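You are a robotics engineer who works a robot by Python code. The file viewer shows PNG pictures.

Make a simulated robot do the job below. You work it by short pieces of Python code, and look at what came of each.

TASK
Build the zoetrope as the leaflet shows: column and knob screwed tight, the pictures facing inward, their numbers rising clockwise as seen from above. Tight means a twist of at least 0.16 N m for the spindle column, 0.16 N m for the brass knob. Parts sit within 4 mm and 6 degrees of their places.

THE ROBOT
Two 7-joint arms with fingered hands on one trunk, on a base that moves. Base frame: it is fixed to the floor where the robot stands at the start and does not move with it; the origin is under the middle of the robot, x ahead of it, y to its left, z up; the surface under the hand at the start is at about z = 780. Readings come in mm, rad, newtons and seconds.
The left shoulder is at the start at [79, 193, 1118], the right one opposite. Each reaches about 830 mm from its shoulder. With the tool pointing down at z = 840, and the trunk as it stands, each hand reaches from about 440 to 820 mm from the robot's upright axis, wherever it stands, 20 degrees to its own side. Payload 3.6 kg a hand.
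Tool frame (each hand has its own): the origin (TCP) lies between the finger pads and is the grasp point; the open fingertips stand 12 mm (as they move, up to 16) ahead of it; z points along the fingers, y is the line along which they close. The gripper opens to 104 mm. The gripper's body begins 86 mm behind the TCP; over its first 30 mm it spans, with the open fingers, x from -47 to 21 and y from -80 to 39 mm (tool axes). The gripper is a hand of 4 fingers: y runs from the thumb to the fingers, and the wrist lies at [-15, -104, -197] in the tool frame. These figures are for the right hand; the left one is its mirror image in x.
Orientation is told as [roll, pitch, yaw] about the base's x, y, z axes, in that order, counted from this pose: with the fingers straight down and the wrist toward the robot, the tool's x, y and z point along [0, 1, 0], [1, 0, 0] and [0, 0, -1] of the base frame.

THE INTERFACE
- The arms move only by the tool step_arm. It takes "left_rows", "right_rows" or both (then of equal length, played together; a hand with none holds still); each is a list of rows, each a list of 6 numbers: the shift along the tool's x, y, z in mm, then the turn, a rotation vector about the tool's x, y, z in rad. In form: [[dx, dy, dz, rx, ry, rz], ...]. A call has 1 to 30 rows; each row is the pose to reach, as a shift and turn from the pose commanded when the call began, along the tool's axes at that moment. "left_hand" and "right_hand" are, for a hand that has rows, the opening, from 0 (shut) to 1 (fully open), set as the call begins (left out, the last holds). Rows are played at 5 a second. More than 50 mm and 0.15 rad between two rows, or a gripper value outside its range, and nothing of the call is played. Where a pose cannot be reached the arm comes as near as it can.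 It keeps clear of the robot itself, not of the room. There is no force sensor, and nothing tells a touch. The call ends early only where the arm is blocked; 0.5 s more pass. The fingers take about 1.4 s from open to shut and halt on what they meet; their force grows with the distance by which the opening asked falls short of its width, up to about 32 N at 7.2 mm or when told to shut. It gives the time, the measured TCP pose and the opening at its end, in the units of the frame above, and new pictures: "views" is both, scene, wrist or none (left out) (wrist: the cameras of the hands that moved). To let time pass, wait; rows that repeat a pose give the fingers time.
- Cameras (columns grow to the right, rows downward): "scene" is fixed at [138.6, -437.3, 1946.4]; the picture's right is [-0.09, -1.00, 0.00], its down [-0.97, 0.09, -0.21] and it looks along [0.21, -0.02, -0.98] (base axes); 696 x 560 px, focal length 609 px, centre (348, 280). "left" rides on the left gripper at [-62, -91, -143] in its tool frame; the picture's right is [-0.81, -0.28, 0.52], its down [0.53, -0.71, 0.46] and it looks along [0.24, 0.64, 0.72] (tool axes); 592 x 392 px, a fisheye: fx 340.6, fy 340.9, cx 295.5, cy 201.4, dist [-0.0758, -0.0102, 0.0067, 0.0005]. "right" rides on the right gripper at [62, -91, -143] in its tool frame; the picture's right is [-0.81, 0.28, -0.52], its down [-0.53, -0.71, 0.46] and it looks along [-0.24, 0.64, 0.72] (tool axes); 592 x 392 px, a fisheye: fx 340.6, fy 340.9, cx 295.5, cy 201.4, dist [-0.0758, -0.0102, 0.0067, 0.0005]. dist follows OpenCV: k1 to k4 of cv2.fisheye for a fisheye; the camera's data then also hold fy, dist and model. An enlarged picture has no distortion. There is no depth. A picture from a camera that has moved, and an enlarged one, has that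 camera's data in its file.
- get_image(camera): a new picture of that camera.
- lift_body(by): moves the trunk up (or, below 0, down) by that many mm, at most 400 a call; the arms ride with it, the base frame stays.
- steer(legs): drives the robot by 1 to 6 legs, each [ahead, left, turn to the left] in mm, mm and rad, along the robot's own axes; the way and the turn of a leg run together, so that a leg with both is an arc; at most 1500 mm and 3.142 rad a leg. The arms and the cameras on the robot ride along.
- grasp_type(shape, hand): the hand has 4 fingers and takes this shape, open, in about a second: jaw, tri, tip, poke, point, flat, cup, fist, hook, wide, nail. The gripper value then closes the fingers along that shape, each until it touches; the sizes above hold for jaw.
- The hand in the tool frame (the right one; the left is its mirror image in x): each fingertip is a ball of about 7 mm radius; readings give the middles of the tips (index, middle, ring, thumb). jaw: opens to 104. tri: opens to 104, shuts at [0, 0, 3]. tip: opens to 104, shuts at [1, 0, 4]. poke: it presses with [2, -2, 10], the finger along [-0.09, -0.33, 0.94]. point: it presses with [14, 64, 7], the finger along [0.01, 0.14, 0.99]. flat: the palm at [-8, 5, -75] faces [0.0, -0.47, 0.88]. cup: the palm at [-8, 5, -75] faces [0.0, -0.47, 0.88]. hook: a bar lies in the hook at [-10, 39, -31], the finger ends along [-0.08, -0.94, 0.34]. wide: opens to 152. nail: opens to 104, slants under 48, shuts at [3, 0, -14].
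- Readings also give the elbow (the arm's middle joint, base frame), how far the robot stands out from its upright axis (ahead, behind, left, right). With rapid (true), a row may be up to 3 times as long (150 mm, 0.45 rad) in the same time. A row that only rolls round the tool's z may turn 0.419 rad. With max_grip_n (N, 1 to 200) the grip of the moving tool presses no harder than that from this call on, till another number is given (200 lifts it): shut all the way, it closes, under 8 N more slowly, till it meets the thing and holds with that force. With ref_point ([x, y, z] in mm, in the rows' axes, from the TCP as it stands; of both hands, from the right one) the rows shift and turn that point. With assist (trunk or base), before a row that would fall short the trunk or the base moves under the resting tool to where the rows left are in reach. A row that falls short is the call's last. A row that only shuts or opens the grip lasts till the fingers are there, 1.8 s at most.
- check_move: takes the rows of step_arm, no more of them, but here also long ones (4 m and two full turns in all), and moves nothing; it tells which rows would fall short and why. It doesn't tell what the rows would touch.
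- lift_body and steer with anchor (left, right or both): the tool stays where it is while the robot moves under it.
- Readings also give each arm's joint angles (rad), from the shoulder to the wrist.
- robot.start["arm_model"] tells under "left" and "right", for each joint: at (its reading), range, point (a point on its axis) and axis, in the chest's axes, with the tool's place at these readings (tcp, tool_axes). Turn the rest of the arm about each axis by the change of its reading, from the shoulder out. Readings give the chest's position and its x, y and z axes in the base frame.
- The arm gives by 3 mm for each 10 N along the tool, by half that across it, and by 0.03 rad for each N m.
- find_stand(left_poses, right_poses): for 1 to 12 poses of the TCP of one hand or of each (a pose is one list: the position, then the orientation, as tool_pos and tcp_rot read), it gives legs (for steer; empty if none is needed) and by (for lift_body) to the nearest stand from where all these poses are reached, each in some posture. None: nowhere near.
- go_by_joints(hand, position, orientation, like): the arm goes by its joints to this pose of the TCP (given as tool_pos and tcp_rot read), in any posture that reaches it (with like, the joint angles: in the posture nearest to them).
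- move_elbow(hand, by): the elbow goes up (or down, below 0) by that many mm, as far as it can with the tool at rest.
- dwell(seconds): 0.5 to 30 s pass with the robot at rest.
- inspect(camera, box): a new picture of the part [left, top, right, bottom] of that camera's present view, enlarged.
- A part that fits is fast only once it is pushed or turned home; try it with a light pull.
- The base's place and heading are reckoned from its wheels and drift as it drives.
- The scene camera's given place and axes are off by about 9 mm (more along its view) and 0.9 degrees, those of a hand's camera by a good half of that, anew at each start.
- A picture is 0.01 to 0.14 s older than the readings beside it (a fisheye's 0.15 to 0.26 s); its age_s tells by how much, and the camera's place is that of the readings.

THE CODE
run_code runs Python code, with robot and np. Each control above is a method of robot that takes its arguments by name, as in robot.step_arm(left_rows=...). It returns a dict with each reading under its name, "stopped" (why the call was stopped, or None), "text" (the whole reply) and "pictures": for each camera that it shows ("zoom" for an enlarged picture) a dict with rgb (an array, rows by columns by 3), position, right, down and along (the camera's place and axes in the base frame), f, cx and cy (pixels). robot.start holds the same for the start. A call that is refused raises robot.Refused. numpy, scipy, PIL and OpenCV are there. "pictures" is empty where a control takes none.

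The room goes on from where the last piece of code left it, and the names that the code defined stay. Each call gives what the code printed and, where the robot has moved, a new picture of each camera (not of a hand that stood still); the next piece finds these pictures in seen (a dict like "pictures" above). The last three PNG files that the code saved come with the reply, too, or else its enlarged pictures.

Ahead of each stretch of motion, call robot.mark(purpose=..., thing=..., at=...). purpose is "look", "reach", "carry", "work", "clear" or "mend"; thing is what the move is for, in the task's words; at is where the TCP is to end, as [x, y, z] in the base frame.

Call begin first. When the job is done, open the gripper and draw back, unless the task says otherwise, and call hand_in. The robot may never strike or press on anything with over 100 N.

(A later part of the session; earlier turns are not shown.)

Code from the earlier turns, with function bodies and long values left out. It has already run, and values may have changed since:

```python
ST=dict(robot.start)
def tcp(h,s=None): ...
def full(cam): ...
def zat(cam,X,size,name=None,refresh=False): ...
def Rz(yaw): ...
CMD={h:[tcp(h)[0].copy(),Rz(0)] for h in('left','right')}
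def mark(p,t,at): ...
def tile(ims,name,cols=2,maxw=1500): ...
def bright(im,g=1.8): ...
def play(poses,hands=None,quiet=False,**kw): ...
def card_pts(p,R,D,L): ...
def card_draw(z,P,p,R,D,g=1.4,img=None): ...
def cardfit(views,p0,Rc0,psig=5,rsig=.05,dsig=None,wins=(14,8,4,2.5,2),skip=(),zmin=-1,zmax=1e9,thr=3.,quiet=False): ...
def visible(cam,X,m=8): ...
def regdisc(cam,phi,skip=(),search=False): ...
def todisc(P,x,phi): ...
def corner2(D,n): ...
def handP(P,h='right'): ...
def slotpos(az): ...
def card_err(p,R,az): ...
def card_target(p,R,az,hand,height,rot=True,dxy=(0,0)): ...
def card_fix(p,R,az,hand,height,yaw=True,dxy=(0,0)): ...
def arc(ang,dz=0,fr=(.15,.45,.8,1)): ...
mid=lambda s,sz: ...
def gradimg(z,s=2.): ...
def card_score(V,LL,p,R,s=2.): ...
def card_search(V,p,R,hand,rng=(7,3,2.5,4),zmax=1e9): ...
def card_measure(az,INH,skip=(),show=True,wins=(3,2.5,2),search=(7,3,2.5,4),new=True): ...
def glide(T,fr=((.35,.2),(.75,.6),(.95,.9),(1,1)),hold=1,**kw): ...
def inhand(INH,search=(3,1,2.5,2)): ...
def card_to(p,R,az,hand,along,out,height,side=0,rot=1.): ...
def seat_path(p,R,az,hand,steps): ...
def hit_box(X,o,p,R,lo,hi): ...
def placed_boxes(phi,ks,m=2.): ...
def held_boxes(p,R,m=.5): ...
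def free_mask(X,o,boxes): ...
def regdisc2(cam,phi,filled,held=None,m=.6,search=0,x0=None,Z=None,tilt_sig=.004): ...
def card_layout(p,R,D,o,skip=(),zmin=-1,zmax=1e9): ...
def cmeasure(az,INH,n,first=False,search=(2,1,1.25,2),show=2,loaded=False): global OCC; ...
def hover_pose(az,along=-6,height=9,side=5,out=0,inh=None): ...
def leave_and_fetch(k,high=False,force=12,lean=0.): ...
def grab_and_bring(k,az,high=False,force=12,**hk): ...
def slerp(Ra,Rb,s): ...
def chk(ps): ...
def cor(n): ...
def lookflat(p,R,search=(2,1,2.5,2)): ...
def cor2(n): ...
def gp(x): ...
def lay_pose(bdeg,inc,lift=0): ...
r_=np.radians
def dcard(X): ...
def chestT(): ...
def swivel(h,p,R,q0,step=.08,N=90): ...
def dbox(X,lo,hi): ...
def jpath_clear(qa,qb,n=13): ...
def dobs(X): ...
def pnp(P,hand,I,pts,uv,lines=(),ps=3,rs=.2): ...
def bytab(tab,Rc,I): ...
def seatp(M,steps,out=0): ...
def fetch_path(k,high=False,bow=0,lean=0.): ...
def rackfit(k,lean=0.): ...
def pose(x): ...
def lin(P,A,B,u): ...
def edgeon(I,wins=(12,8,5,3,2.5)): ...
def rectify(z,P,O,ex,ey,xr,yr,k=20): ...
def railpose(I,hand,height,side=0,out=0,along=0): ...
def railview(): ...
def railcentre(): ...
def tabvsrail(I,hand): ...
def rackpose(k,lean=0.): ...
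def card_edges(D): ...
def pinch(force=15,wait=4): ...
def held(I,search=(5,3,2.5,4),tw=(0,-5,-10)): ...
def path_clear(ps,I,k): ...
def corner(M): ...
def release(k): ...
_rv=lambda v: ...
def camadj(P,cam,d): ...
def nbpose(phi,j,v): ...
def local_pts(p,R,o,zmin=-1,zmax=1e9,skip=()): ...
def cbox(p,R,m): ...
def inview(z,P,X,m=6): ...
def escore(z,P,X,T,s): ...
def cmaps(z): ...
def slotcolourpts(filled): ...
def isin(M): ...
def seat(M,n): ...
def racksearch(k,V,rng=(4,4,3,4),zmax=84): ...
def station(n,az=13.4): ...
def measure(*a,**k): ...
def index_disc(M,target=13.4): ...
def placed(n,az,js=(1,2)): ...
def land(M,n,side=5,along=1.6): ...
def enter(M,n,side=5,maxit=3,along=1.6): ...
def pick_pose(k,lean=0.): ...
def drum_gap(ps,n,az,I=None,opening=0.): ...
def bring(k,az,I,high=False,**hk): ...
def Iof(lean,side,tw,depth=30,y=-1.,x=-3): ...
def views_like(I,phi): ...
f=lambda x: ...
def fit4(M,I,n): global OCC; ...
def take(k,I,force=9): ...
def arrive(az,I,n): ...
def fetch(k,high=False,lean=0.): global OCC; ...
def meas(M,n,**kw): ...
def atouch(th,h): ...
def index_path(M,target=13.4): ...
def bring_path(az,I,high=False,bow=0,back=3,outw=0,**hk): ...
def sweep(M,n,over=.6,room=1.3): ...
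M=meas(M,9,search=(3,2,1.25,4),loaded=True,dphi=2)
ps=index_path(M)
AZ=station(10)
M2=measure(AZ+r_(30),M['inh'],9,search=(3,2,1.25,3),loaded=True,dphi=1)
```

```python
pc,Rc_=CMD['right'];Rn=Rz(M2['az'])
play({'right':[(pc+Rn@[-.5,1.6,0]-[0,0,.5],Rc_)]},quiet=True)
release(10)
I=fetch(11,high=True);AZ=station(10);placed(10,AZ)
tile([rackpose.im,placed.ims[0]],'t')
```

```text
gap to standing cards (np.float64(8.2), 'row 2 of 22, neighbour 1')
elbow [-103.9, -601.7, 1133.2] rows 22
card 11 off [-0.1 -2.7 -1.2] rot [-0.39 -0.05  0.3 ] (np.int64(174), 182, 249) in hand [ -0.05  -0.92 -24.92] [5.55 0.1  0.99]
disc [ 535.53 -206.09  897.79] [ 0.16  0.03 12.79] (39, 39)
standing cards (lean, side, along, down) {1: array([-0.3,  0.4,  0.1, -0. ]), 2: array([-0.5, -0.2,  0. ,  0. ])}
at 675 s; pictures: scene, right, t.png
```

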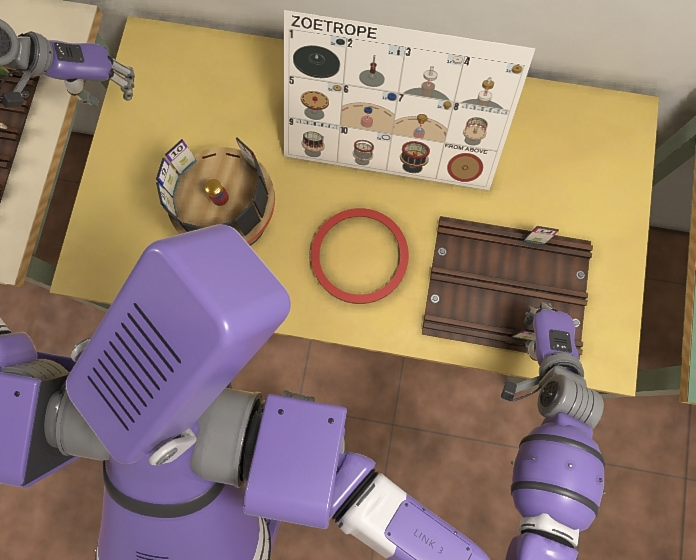

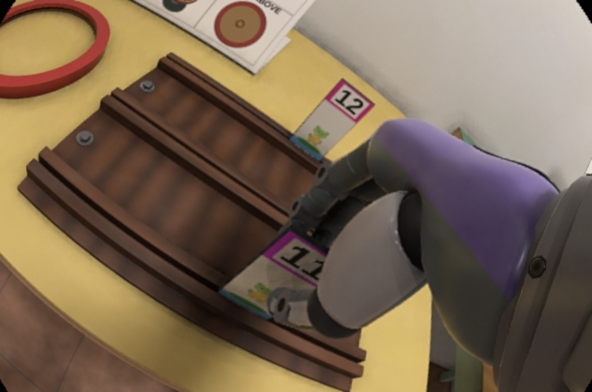

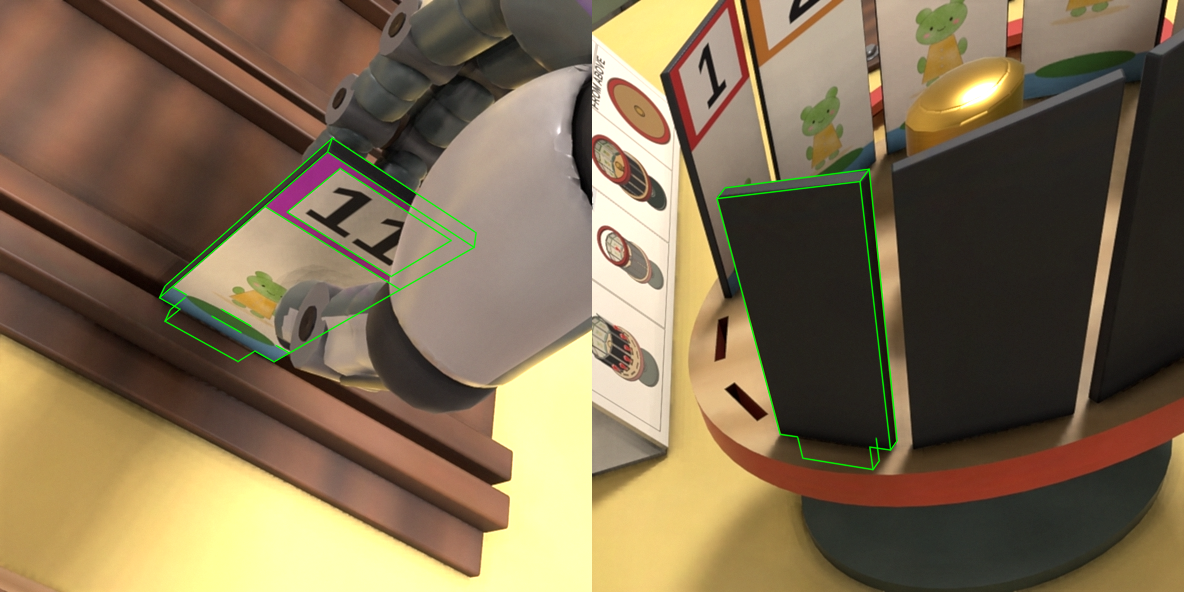

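```python
INH=take(11,I)
bring(11,AZ,INH,high=True,back=8,along=0,height=6.5,side=5)
M=arrive(AZ,INH,10)
```

```text
closed  [[9.1, 6.1, 3.8], [-9.0, 5.7, 4.2], [-25.1, -7.0, -59.5], [-0.1, -8.1, 2.2]]
settled [[9.1, 6.1, 3.8], [-8.0, 6.4, 4.2], [-25.5, -5.9, -63.9], [0.8, -8.9, 2.7]]
lifted  [[9.1, 6.1, 3.8], [-8.0, 6.4, 4.2], [-24.4, -5.0, -65.5], [0.8, -8.9, 2.7]]
in hand [ -0.29   0.22 -27.53] [4.77 0.41 2.07] (np.int64(181), 191, 290)
bow 0 rows 26 gap to rack cards 176.1 to standing cards (np.float64(7.3), 'row 22 of 22, neighbour 1') (np.float64(4.4), 'row 25 of 26, neighbour 1')
[[9.1, 6.1, 3.8], [-10.2, 4.5, 4.1], [-25.3, -4.7, -66.2], [0.2, -7.3, 3.5]] [377.0, -491.9, 1055.3]
az 12.76 tab [-0.1  -0.75  9.41] rot [1.5 5.7 0.3] corner [ 0.51 -0.83  8.13] ok {'rH': [228, 387], 'rS': [49, 49], 'lH': [157, 205], 'lS': [16, 16], 'lN': [52, 63], 'rN': [133, 152]}
   in hand [ -1.4   1.3 -27.3] [5.9 1.4 2.9] hand-cmd [2.1 0.6 5.6] cam [ 0.7 -0.3  0.8] [ 0.5 -0.4  1.5] tilt [-0.03 -0.  ] 23s
at 684 s; pictures: scene, right, t.png
```

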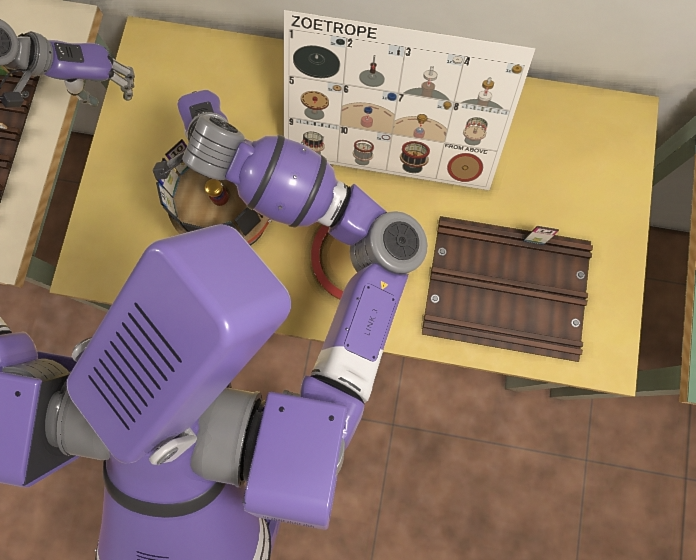

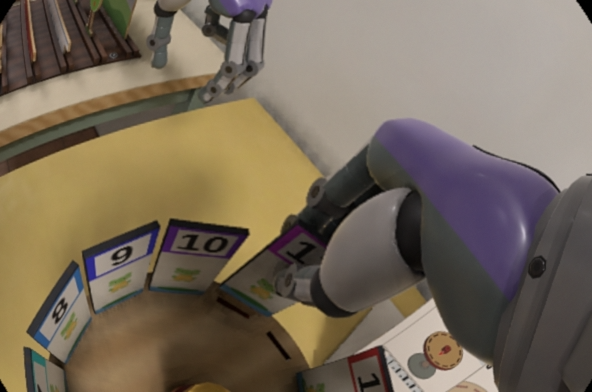

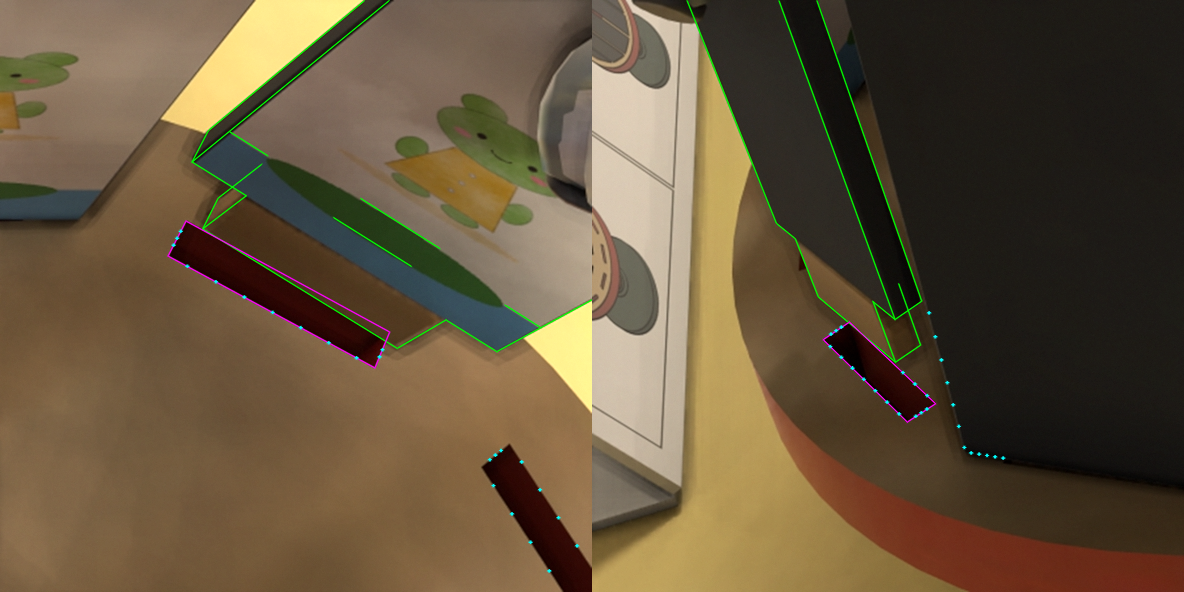

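```python
def land(M,n,side=5,along=.6,dh=0):
    T=card_to(M['p'],M['R'],M['az'],M['hand'],along,0,dh-.7+12.9*np.sin(np.radians(side)),side=side)
    glide(T,fr=((.6,.25),(1,.6),(1,.9),(1,1)),hold=0,quiet=True);return meas(M,n)
mark('work','card 11',CMD['right'][0]-[0,0,19])
M=land(M,10,along=.5,dh=.4);print(corner(M),isin(M))
```

```text
az 12.54 tab [ 1.28 -2.09  1.62] rot [ 0.2  4.9 -0.3] corner [ 1.88 -2.04  0.51] ok {'rH': [207, 389], 'rS': [30, 30], 'lH': [137, 205], 'lS': [10, 11], 'lN': [40, 66], 'rN': [122, 149]}
   in hand [ -1.4   1.9 -26.7] [6.2 1.  3. ] hand-cmd [-0.4  0.7  6.9] cam [ 0.2 -0.5  2.1] [-0.1 -0.6  2.3] tilt [ 0.03 -0.09] 24s
[ 1.88 -2.04  0.51] False
at 685 s; pictures: scene, right, t.png
```

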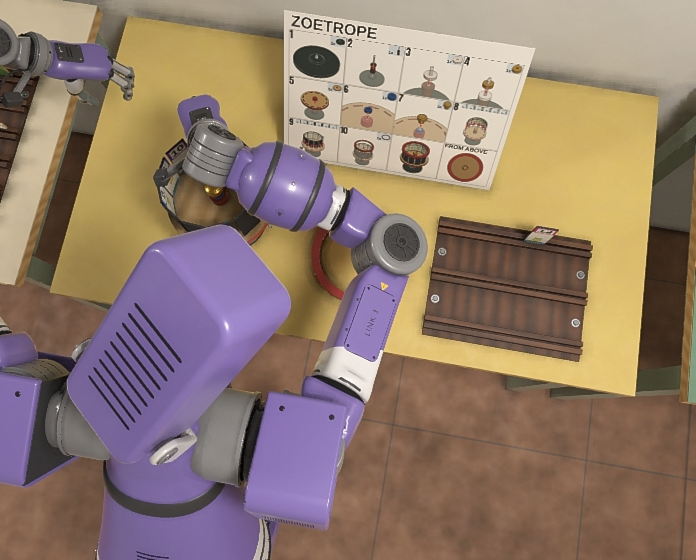

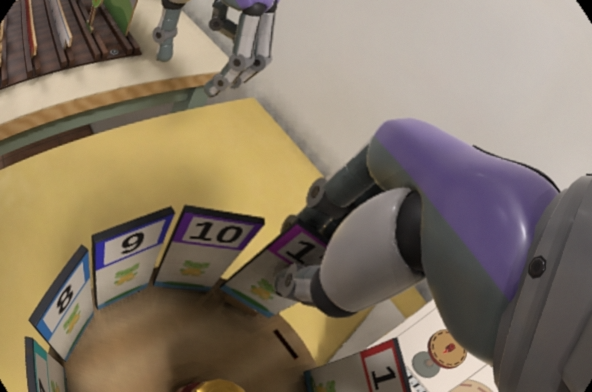

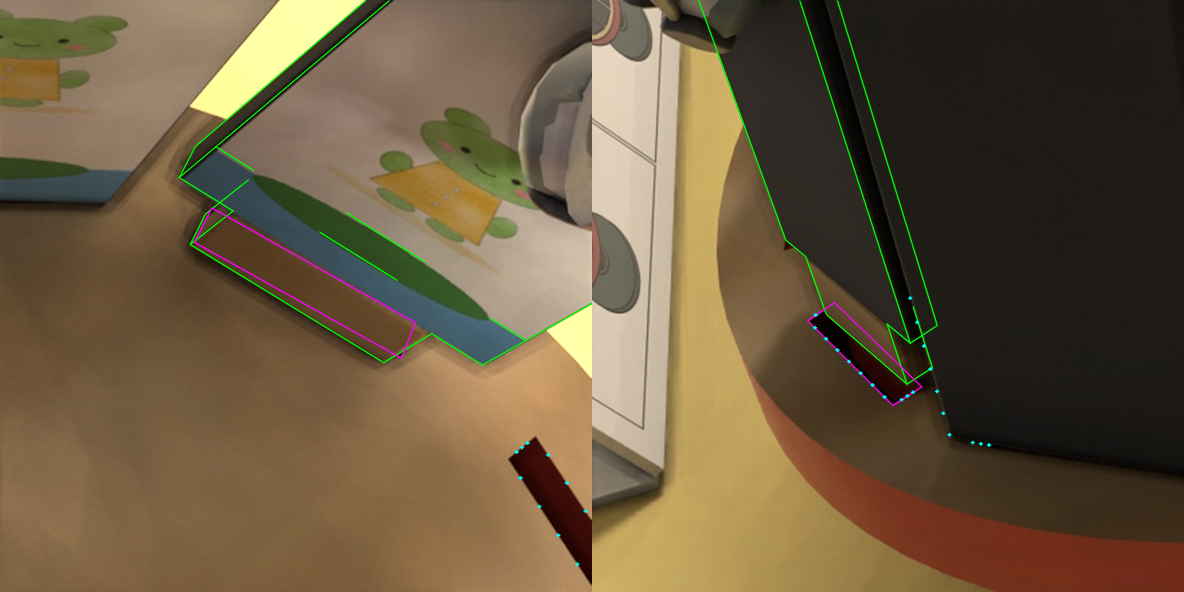

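```python
print(tcp('right')[0]-CMD['right'][0] if isinstance(tcp('right'),tuple) else tcp('right'), CMD['right'][0]);print(M['NB']);print(ST['right_fingertips'])
placed(10,M['az']); tile(placed.ims,'t')
```

```text
[-0.6   1.35  1.27] [ 619.3  -194.05  966.13]
{1: array([0.14, 0.01, 0.06, 0.  , 0.01, 0.01]), 2: array([ 0.38,  0.19, -0.06, -0.01,  0.01, -0.01]), 3: array([-0.16,  0.09,  0.04, -0.01,  0.01,  0.02]), 10: array([0., 0., 0., 0., 0., 0.])}
[[9.1, 6.1, 3.8], [-10.2, 4.5, 4.1], [-25.3, -4.7, -66.2], [0.2, -7.3, 3.5]]
standing cards (lean, side, along, down) {1: array([0.7, 0.5, 0.1, 0.3]), 2: array([-0.3,  0.5,  0. , -0. ])}
at 685 s; pictures: t.png
```

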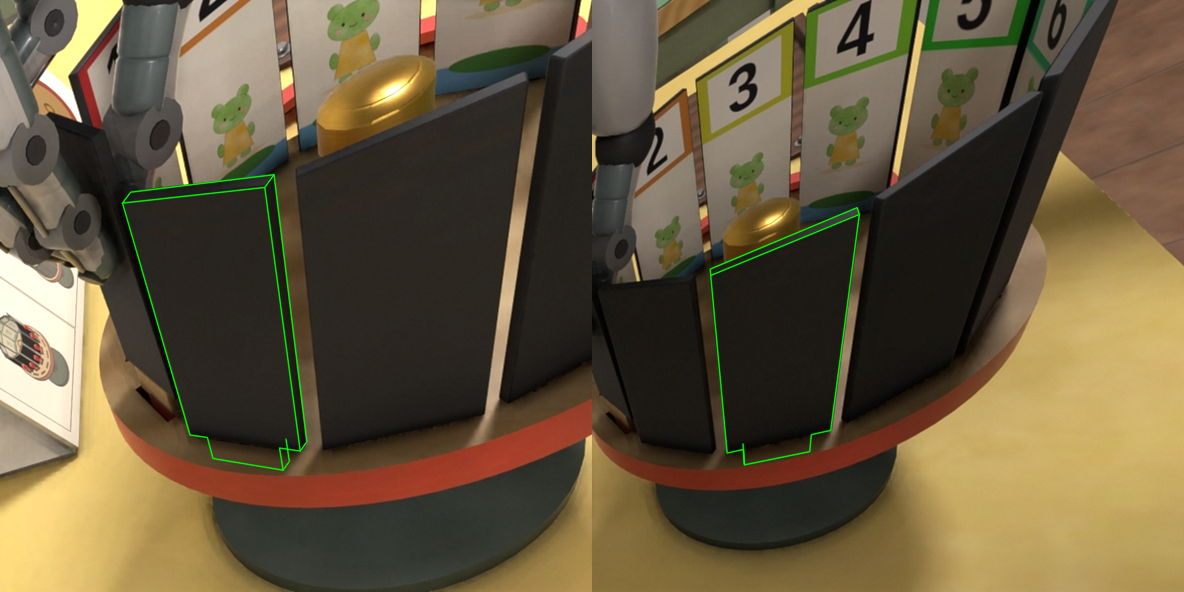

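```python
def hop(M,n,room=1.2,up=2.3,down=.6,over=.15):
    c=corner(M);pc,Rc_=CMD['right'];Rn=Rz(M['az']);d=Rn@[room-c[0],-(c[1]+np.sign(c[1])*over),0]
    ps=[(pc+d*s+[0,0,z],Rc_) for s,z in((.1,up),(.9,up),(1,up*.3),(1,-down))]
    play({'right':ps},quiet=True);return meas(M,n)
M=hop(M,10);print(corner(M),isin(M),tcp('right')[0]-CMD['right'][0])
```

```text
az 11.63 tab [ 0.95 -2.13  1.67] rot [ 1.4  4.3 -1.4] corner [ 1.54 -1.82  0.7 ] ok {'rH': [215, 391], 'rS': [26, 29], 'lH': [96, 200], 'lS': [7, 11], 'lN': [31, 60], 'rN': [130, 150]}
   in hand [ -0.9   2.8 -27.8] [8.5 0.9 2.7] hand-cmd [-0.5  0.2  6.4] cam [-1.  -1.1  0.3] [-0.8 -0.8 -1.6] tilt [-0.02  0.06] 23s
[ 1.54 -1.82  0.7 ] False [-0.08  0.13  2.67]
at 686 s; pictures: scene, right, t.png
```

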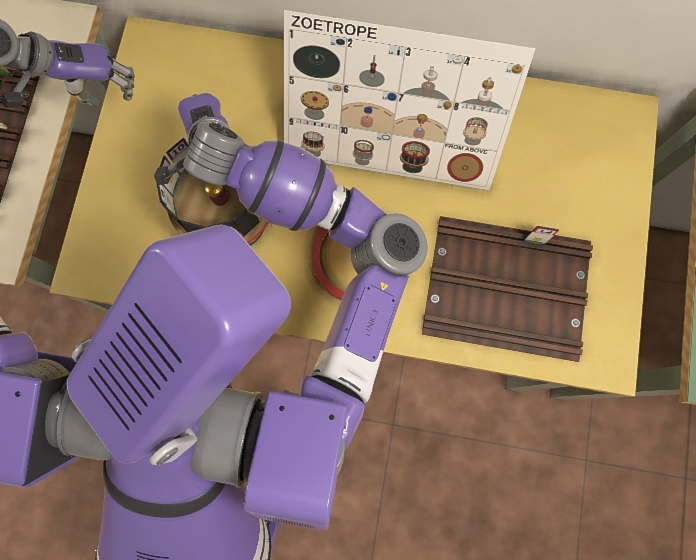

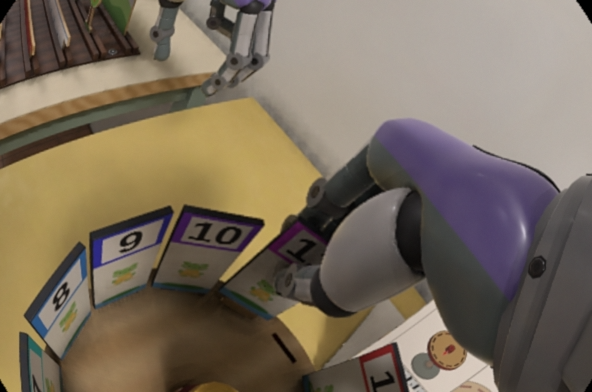

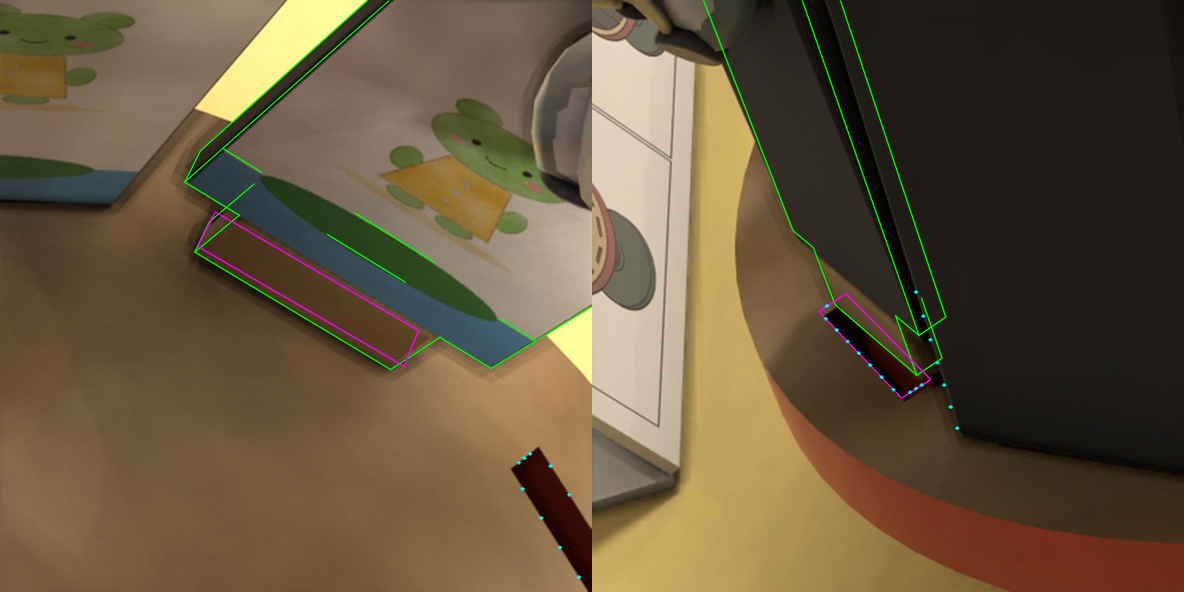

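```python
pc,Rc_=CMD['right'];Rn=Rz(M['az'])
mark('mend','card 11',pc+[0,0,6.5])
play({'right':[(pc+[0,0,4],Rc_),(pc+Rn@[-.3,.8,0]+[0,0,6.5],Rc_)]},quiet=True)
M=meas(M,10);print(corner(M),isin(M),tcp('right')[0]-CMD['right'][0])
```

```text
az 11.32 tab [ 0.58 -0.52  2.45] rot [ 2.3  4.  -1.7] corner [ 1.16 -0.15  1.55] ok {'rH': [226, 388], 'rS': [41, 41], 'lH': [183, 248], 'lS': [10, 11], 'lN': [39, 71], 'rN': [130, 145]}
   in hand [ -1.1   2.2 -27.8] [7.6 0.6 2.5] hand-cmd [1.4 0.8 0.8] cam [ 0.1  0.3 -2.5] [ 0.1  0.1 -2. ] tilt [-0.01  0.06] 23s
[ 1.16 -0.15  1.55] False [-0.73 -0.23  1.07]
at 687 s; pictures: scene, right, t.png
```

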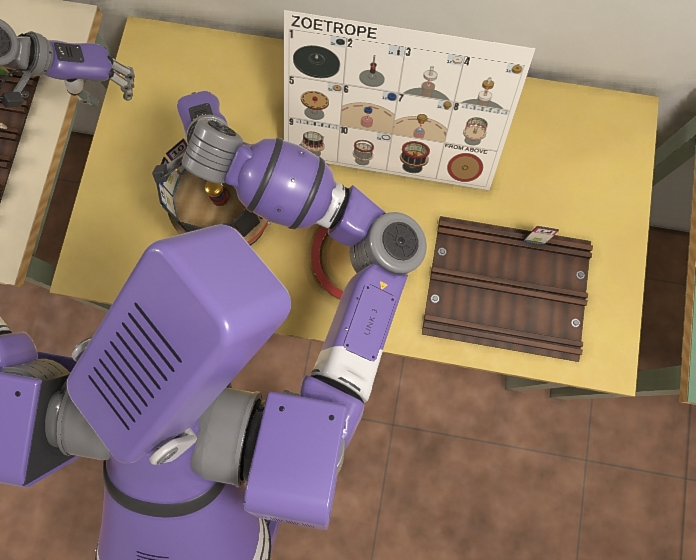

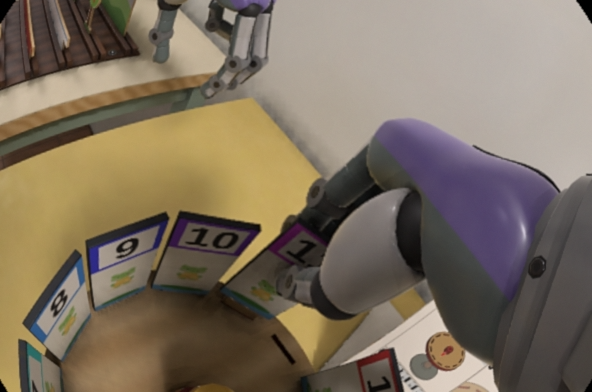

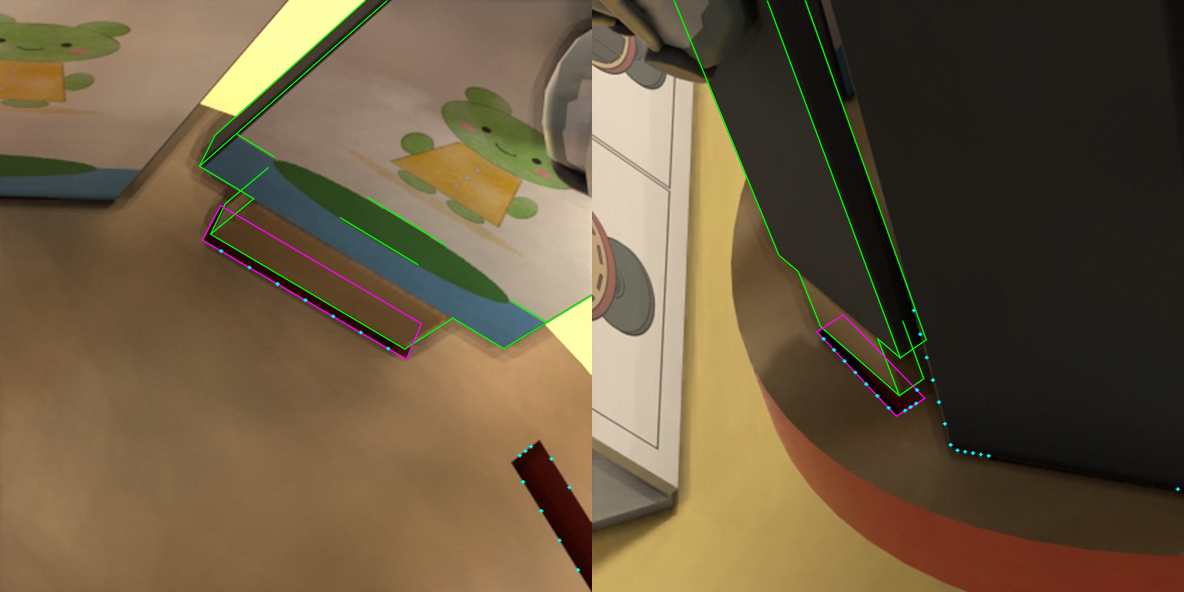

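```python
mark('work','card 11',CMD['right'][0]-[0,0,13])
M=land(M,10,along=.4,dh=-1.4);print(corner(M),isin(M),tcp('right')[0]-CMD['right'][0])
```

```text
az 11.37 tab [0.19 0.61 2.56] rot [-0.4  4.7 -0.1] corner [0.79 0.64 1.5 ] ok {'rH': [235, 389], 'rS': [41, 44], 'lH': [172, 236], 'lS': [6, 6], 'lN': [49, 70], 'rN': [137, 155]}
   in hand [ -1.1   2.1 -27.9] [7.7 0.5 2.5] hand-cmd [1.5 1.  4.2] cam [ 1.5 -0.7 -0.1] [ 1.2 -0.8  0.9] tilt [ 0.   -0.02] 24s
[0.79 0.64 1.5 ] False [0.35 0.1  1.36]
at 688 s; pictures: scene, right, t.png
```

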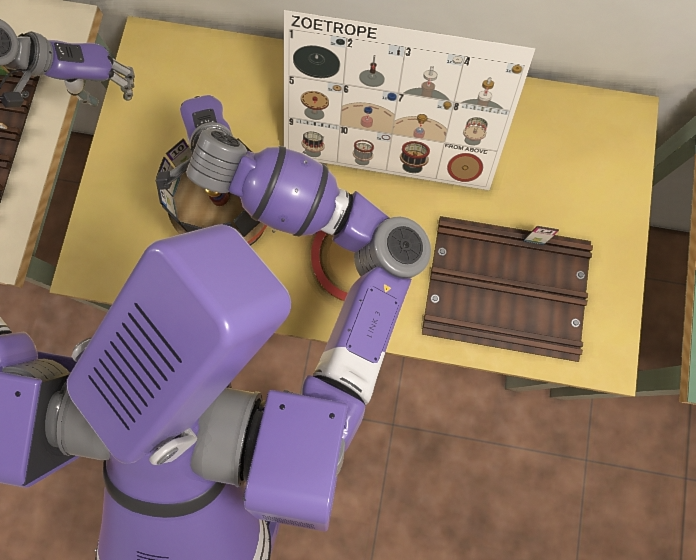

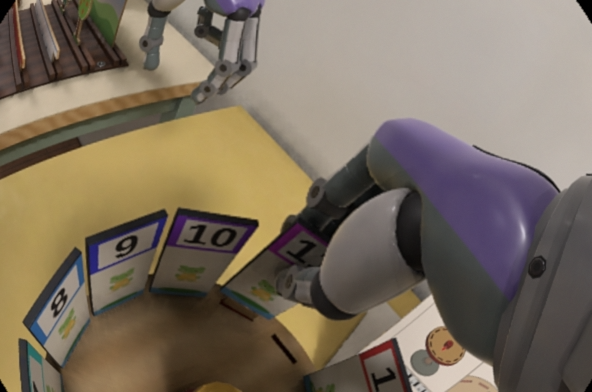

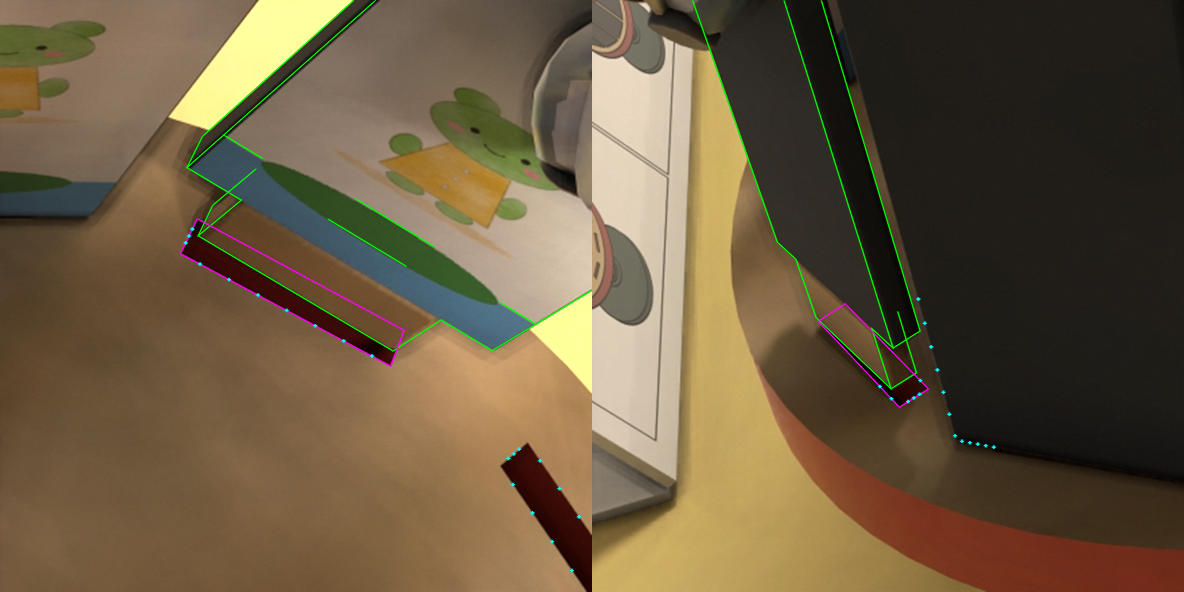

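```python
pc,Rc_=CMD['right'];Rn=Rz(M['az']);d=Rn@[.2,-.5,0]
play({'right':[(pc+d*s+[0,0,z],Rc_) for s,z in((.7,-.8),(1,-1.9),(1,-2.8))]},quiet=True)
M=meas(M,10);print(corner(M),isin(M),tcp('right')[0]-CMD['right'][0])
```

```text
az 11.35 tab [ 0.84 -0.21 -1.55] rot [-0.8  5.8 -1.6] corner [ 1.46  0.17 -2.86] ok {'rH': [201, 341], 'rS': [29, 29], 'lH': [120, 180], 'lS': [3, 3], 'lN': [41, 70], 'rN': [132, 158]}
   in hand [ -1.9   1.8 -27.8] [7.5 1.4 1. ] hand-cmd [1.2 0.4 3. ] cam [1.3 0.4 0.7] [1.  0.2 1.3] tilt [-0.01  0.01] 26s
[ 1.46  0.17 -2.86] True [0.48 0.2  0.26]
at 689 s; pictures: scene, right, t.png
```

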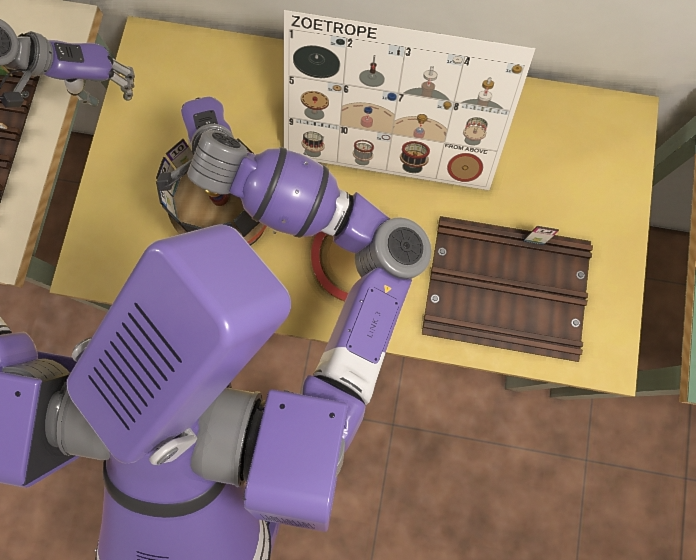

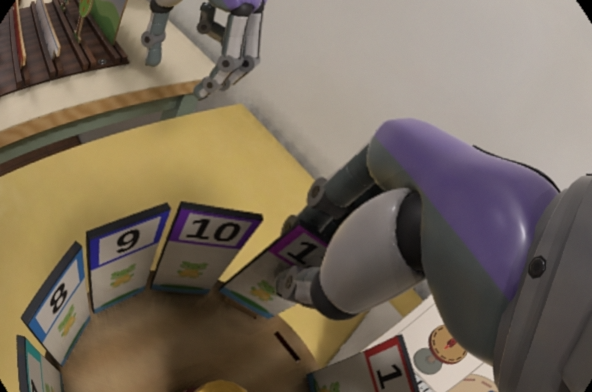

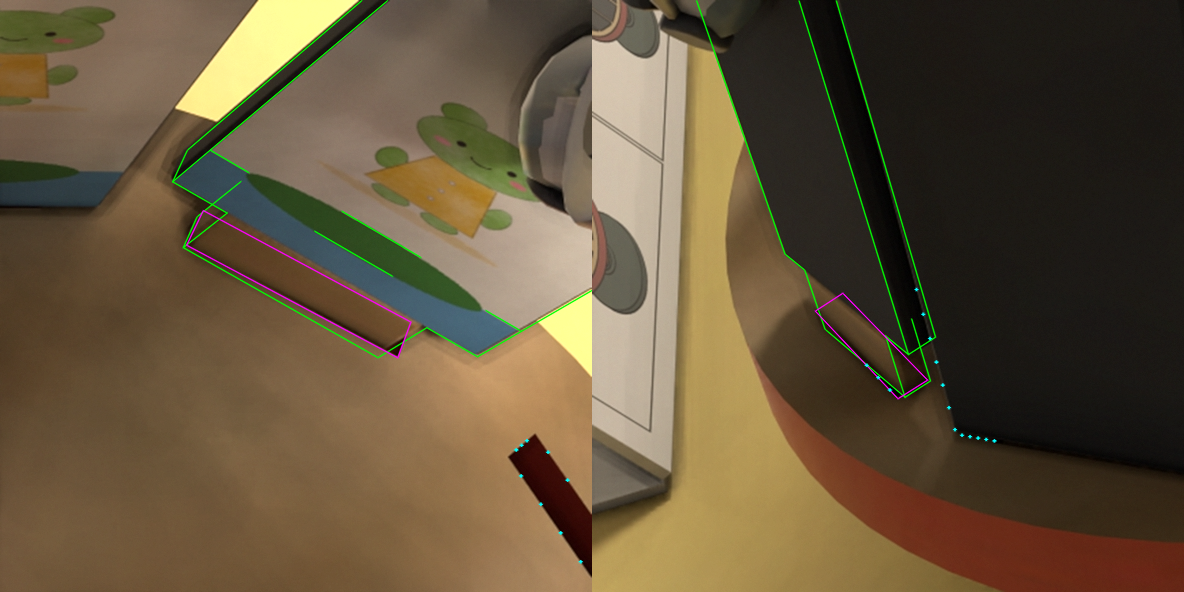

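```python
ps=seatp(M,[(.3,-.5,5.8),(-.8,-.5,5.6),(-1.2,-1.6,5.2)],out=0.1)
play({'right':ps},quiet=True);M=meas(M,10);print(corner(M),isin(M),tcp('right')[0]-CMD['right'][0])
```

```text
az 11.76 tab [ 0.    0.11 -0.62] rot [-0.1  6.1  0.3] corner [ 0.62  0.05 -2.  ] ok {'rH': [205, 353], 'rS': [31, 32], 'lH': [155, 222], 'lS': [3, 3], 'lN': [37, 70], 'rN': [128, 145]}
   in hand [ -2.2   1.5 -28. ] [7.3 2.2 1. ] hand-cmd [1.3 1.  3.6] cam [0.9 1.2 0.9] [0.6 1.1 1.5] tilt [-0.02 -0.03] 25s
[ 0.62  0.05 -2.  ] True [-1.17  0.51  1.06]
at 690 s; pictures: scene, t.png
```

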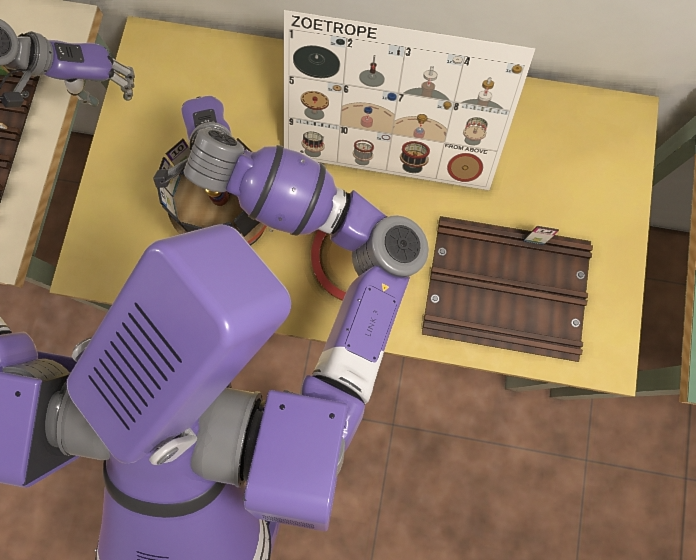

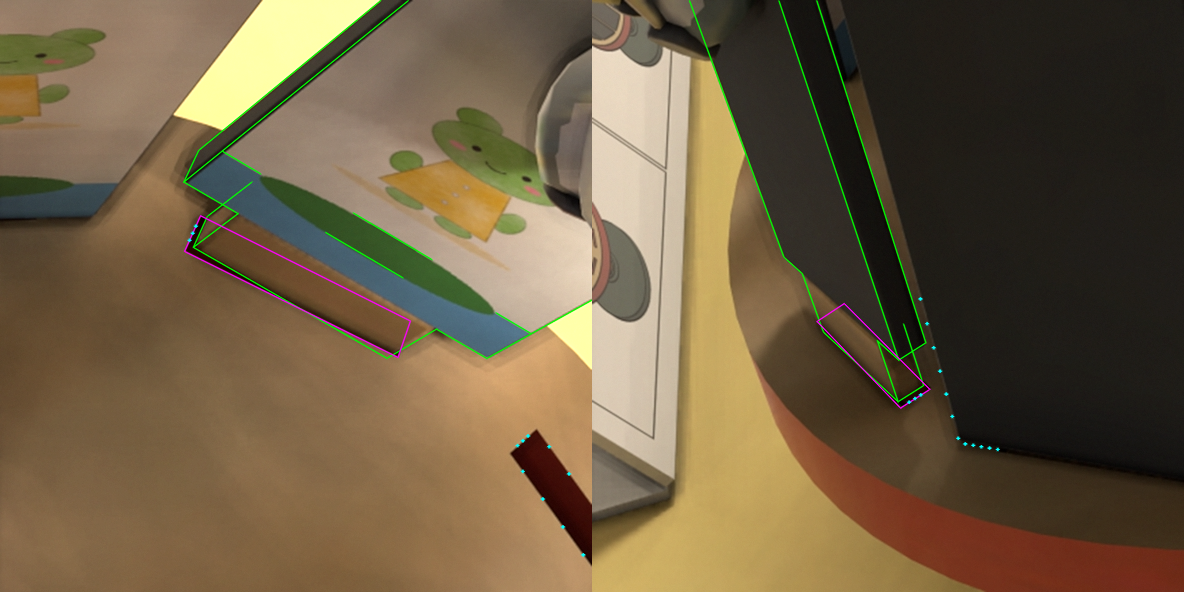

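```python
ps=seatp(M,[(-.3,-1.5,5.7),(-.7,-2.9,4.8),(-.8,-4.6,3.6),(-.8,-7,2.),(-.7,-9.6,.5),(-.7,-11.4,0),(-.7,-11.4,0)])
play({'right':ps},quiet=True)
M=meas(M,10,search=(3,2,1.25,4),loaded=True,dphi=2);print(tcp('right')[0]-CMD['right'][0])
```

```text
az 10.81 tab [ -0.37  -0.05 -10.5 ] rot [-0.4  0.2 -1. ] corner [  0.18   0.17 -10.55] ok {'rH': [184, 312], 'rS': [28, 28], 'lH': [109, 145], 'lS': [2, 2], 'lN': [44, 61], 'rN': [121, 141]}
   in hand [ -2.4   2.2 -27. ] [7.2 1.9 1.2] hand-cmd [ 0.1 -0.2  5.4] cam [1.1 0.1 1.3] [ 1.  -0.1  1.4] tilt [ 0.25 -0.04] 23s
[-1.33 -0.09  1.34]
at 691 s; pictures: scene, right, t.png
```

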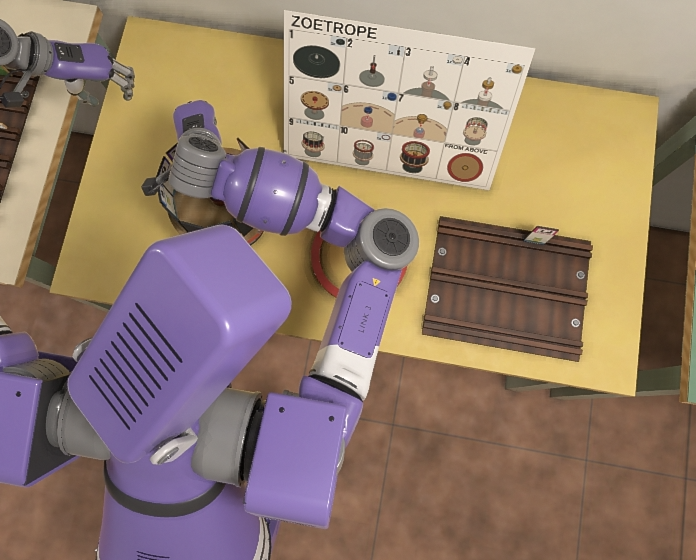

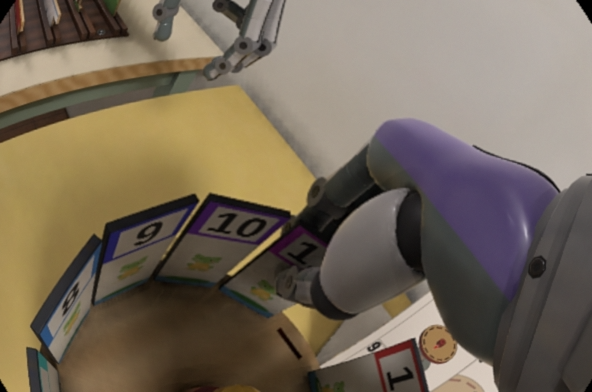

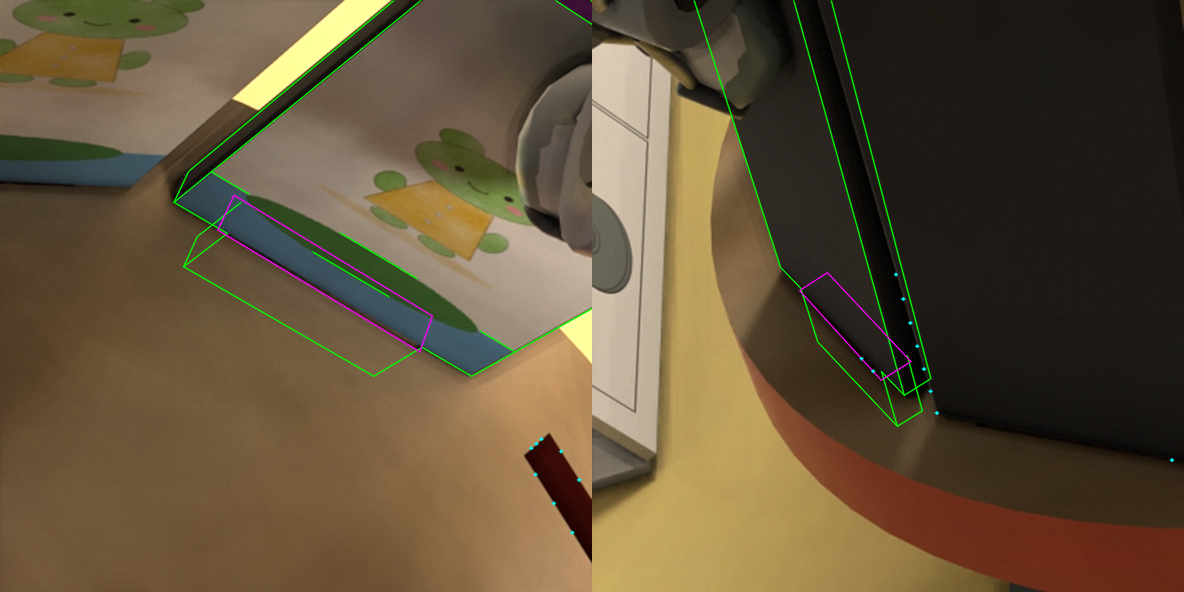

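```python
ps=index_path(M,17);c=chk(ps);print(c,drum_gap(ps[-1:],10,r_(47),None,opening=13));assert c.startswith('every')
index_disc(M,17)
M2=measure(r_(47),M['inh'],10,search=(3,2,1.25,3),loaded=True,dphi=2)
```

```text
every row is in reach (np.float64(15.6), 'row 1 of 1, neighbour 1')
az 44.18 tab [  0.33  -3.37 -11.46] rot [ 2.  -4.1 -2.5] corner [  0.93  -2.8  -10.54] POOR {'rH': [108, 262], 'rS': [23, 26], 'lH': [33, 149], 'lS': [25, 28], 'lN': [57, 71], 'rN': [81, 105]}
   in hand [ -0.4   3.9 -26.9] [10.5 -0.8  0.8] hand-cmd [-0.3  0.1  1.9] cam [ 0.3  0.2 -0.3] [ 0.7  0.6 -2.7] tilt [0.26 0.35] 25s
at 693 s; pictures: scene, right, t.png
```

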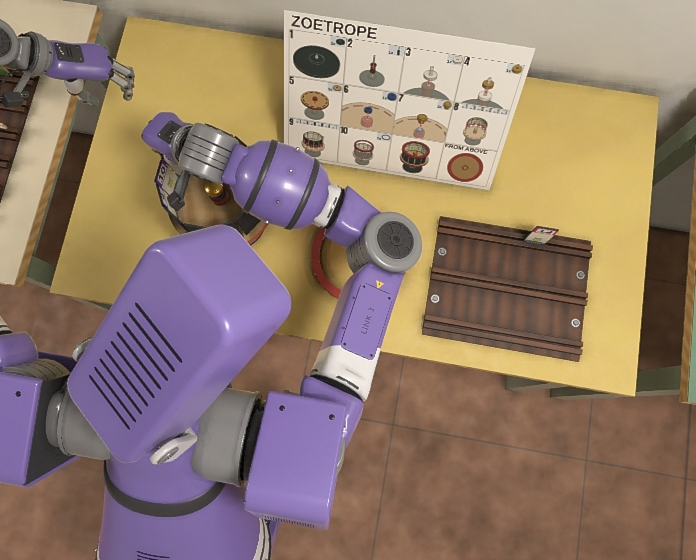

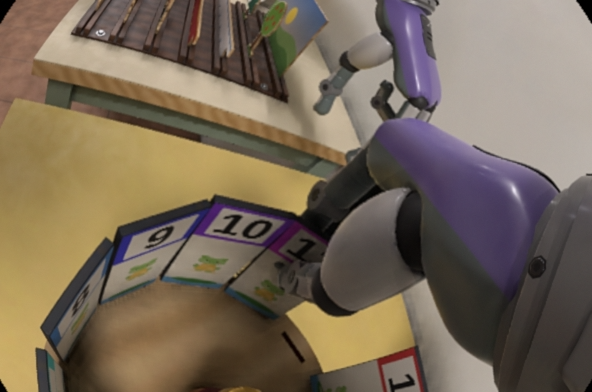

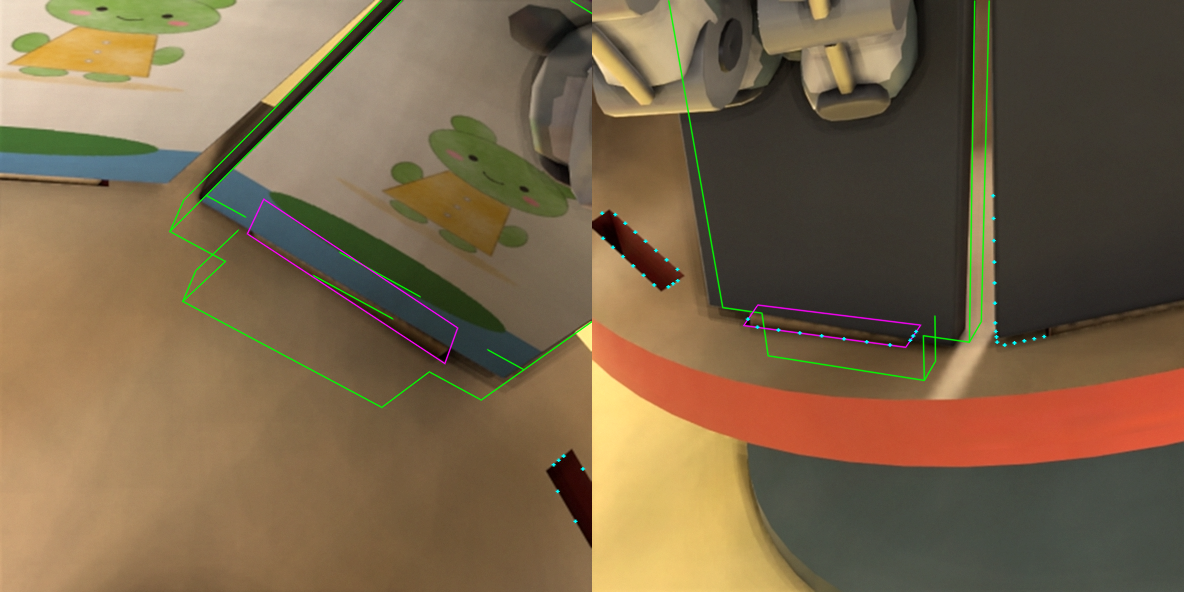

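```python
print(ST['right_fingertips'],tcp('right')[0]-CMD['right'][0])
full('left');x,Z=regdisc2('left',r_(14.2),tuple(range(1,12)),None,search=3);print(x[:3],np.degrees(x[3:]),regdisc2.q)
placed(11,x[5],js=(1,2,3))
full('right');z=zat('right',slotpos(r_(55))+[0,0,50],150)
z2=zat('left',slotpos(r_(55))+[0,0,50],130)
tile([placed.ims[0],placed.ims[1],bright(z['rgb'],1.3),bright(z2['rgb'],1.5)],'t')
```

```text
[[8.4, 3.7, 4.0], [-8.6, 3.0, 3.5], [-25.3, -4.7, -66.2], [0.1, -5.1, 2.1]] [0.13 0.24 0.92]
[ 535.51 -206.01  897.78] [-0.01  0.05 14.06] (19, 19)
standing cards (lean, side, along, down) {1: array([-3.9, -3.3,  0.1,  0.3]), 2: array([-0.4, -2.5, -0. ,  0. ]), 3: array([-0. ,  0.4,  0.3,  0.2])}
at 693 s; pictures: t.png
```

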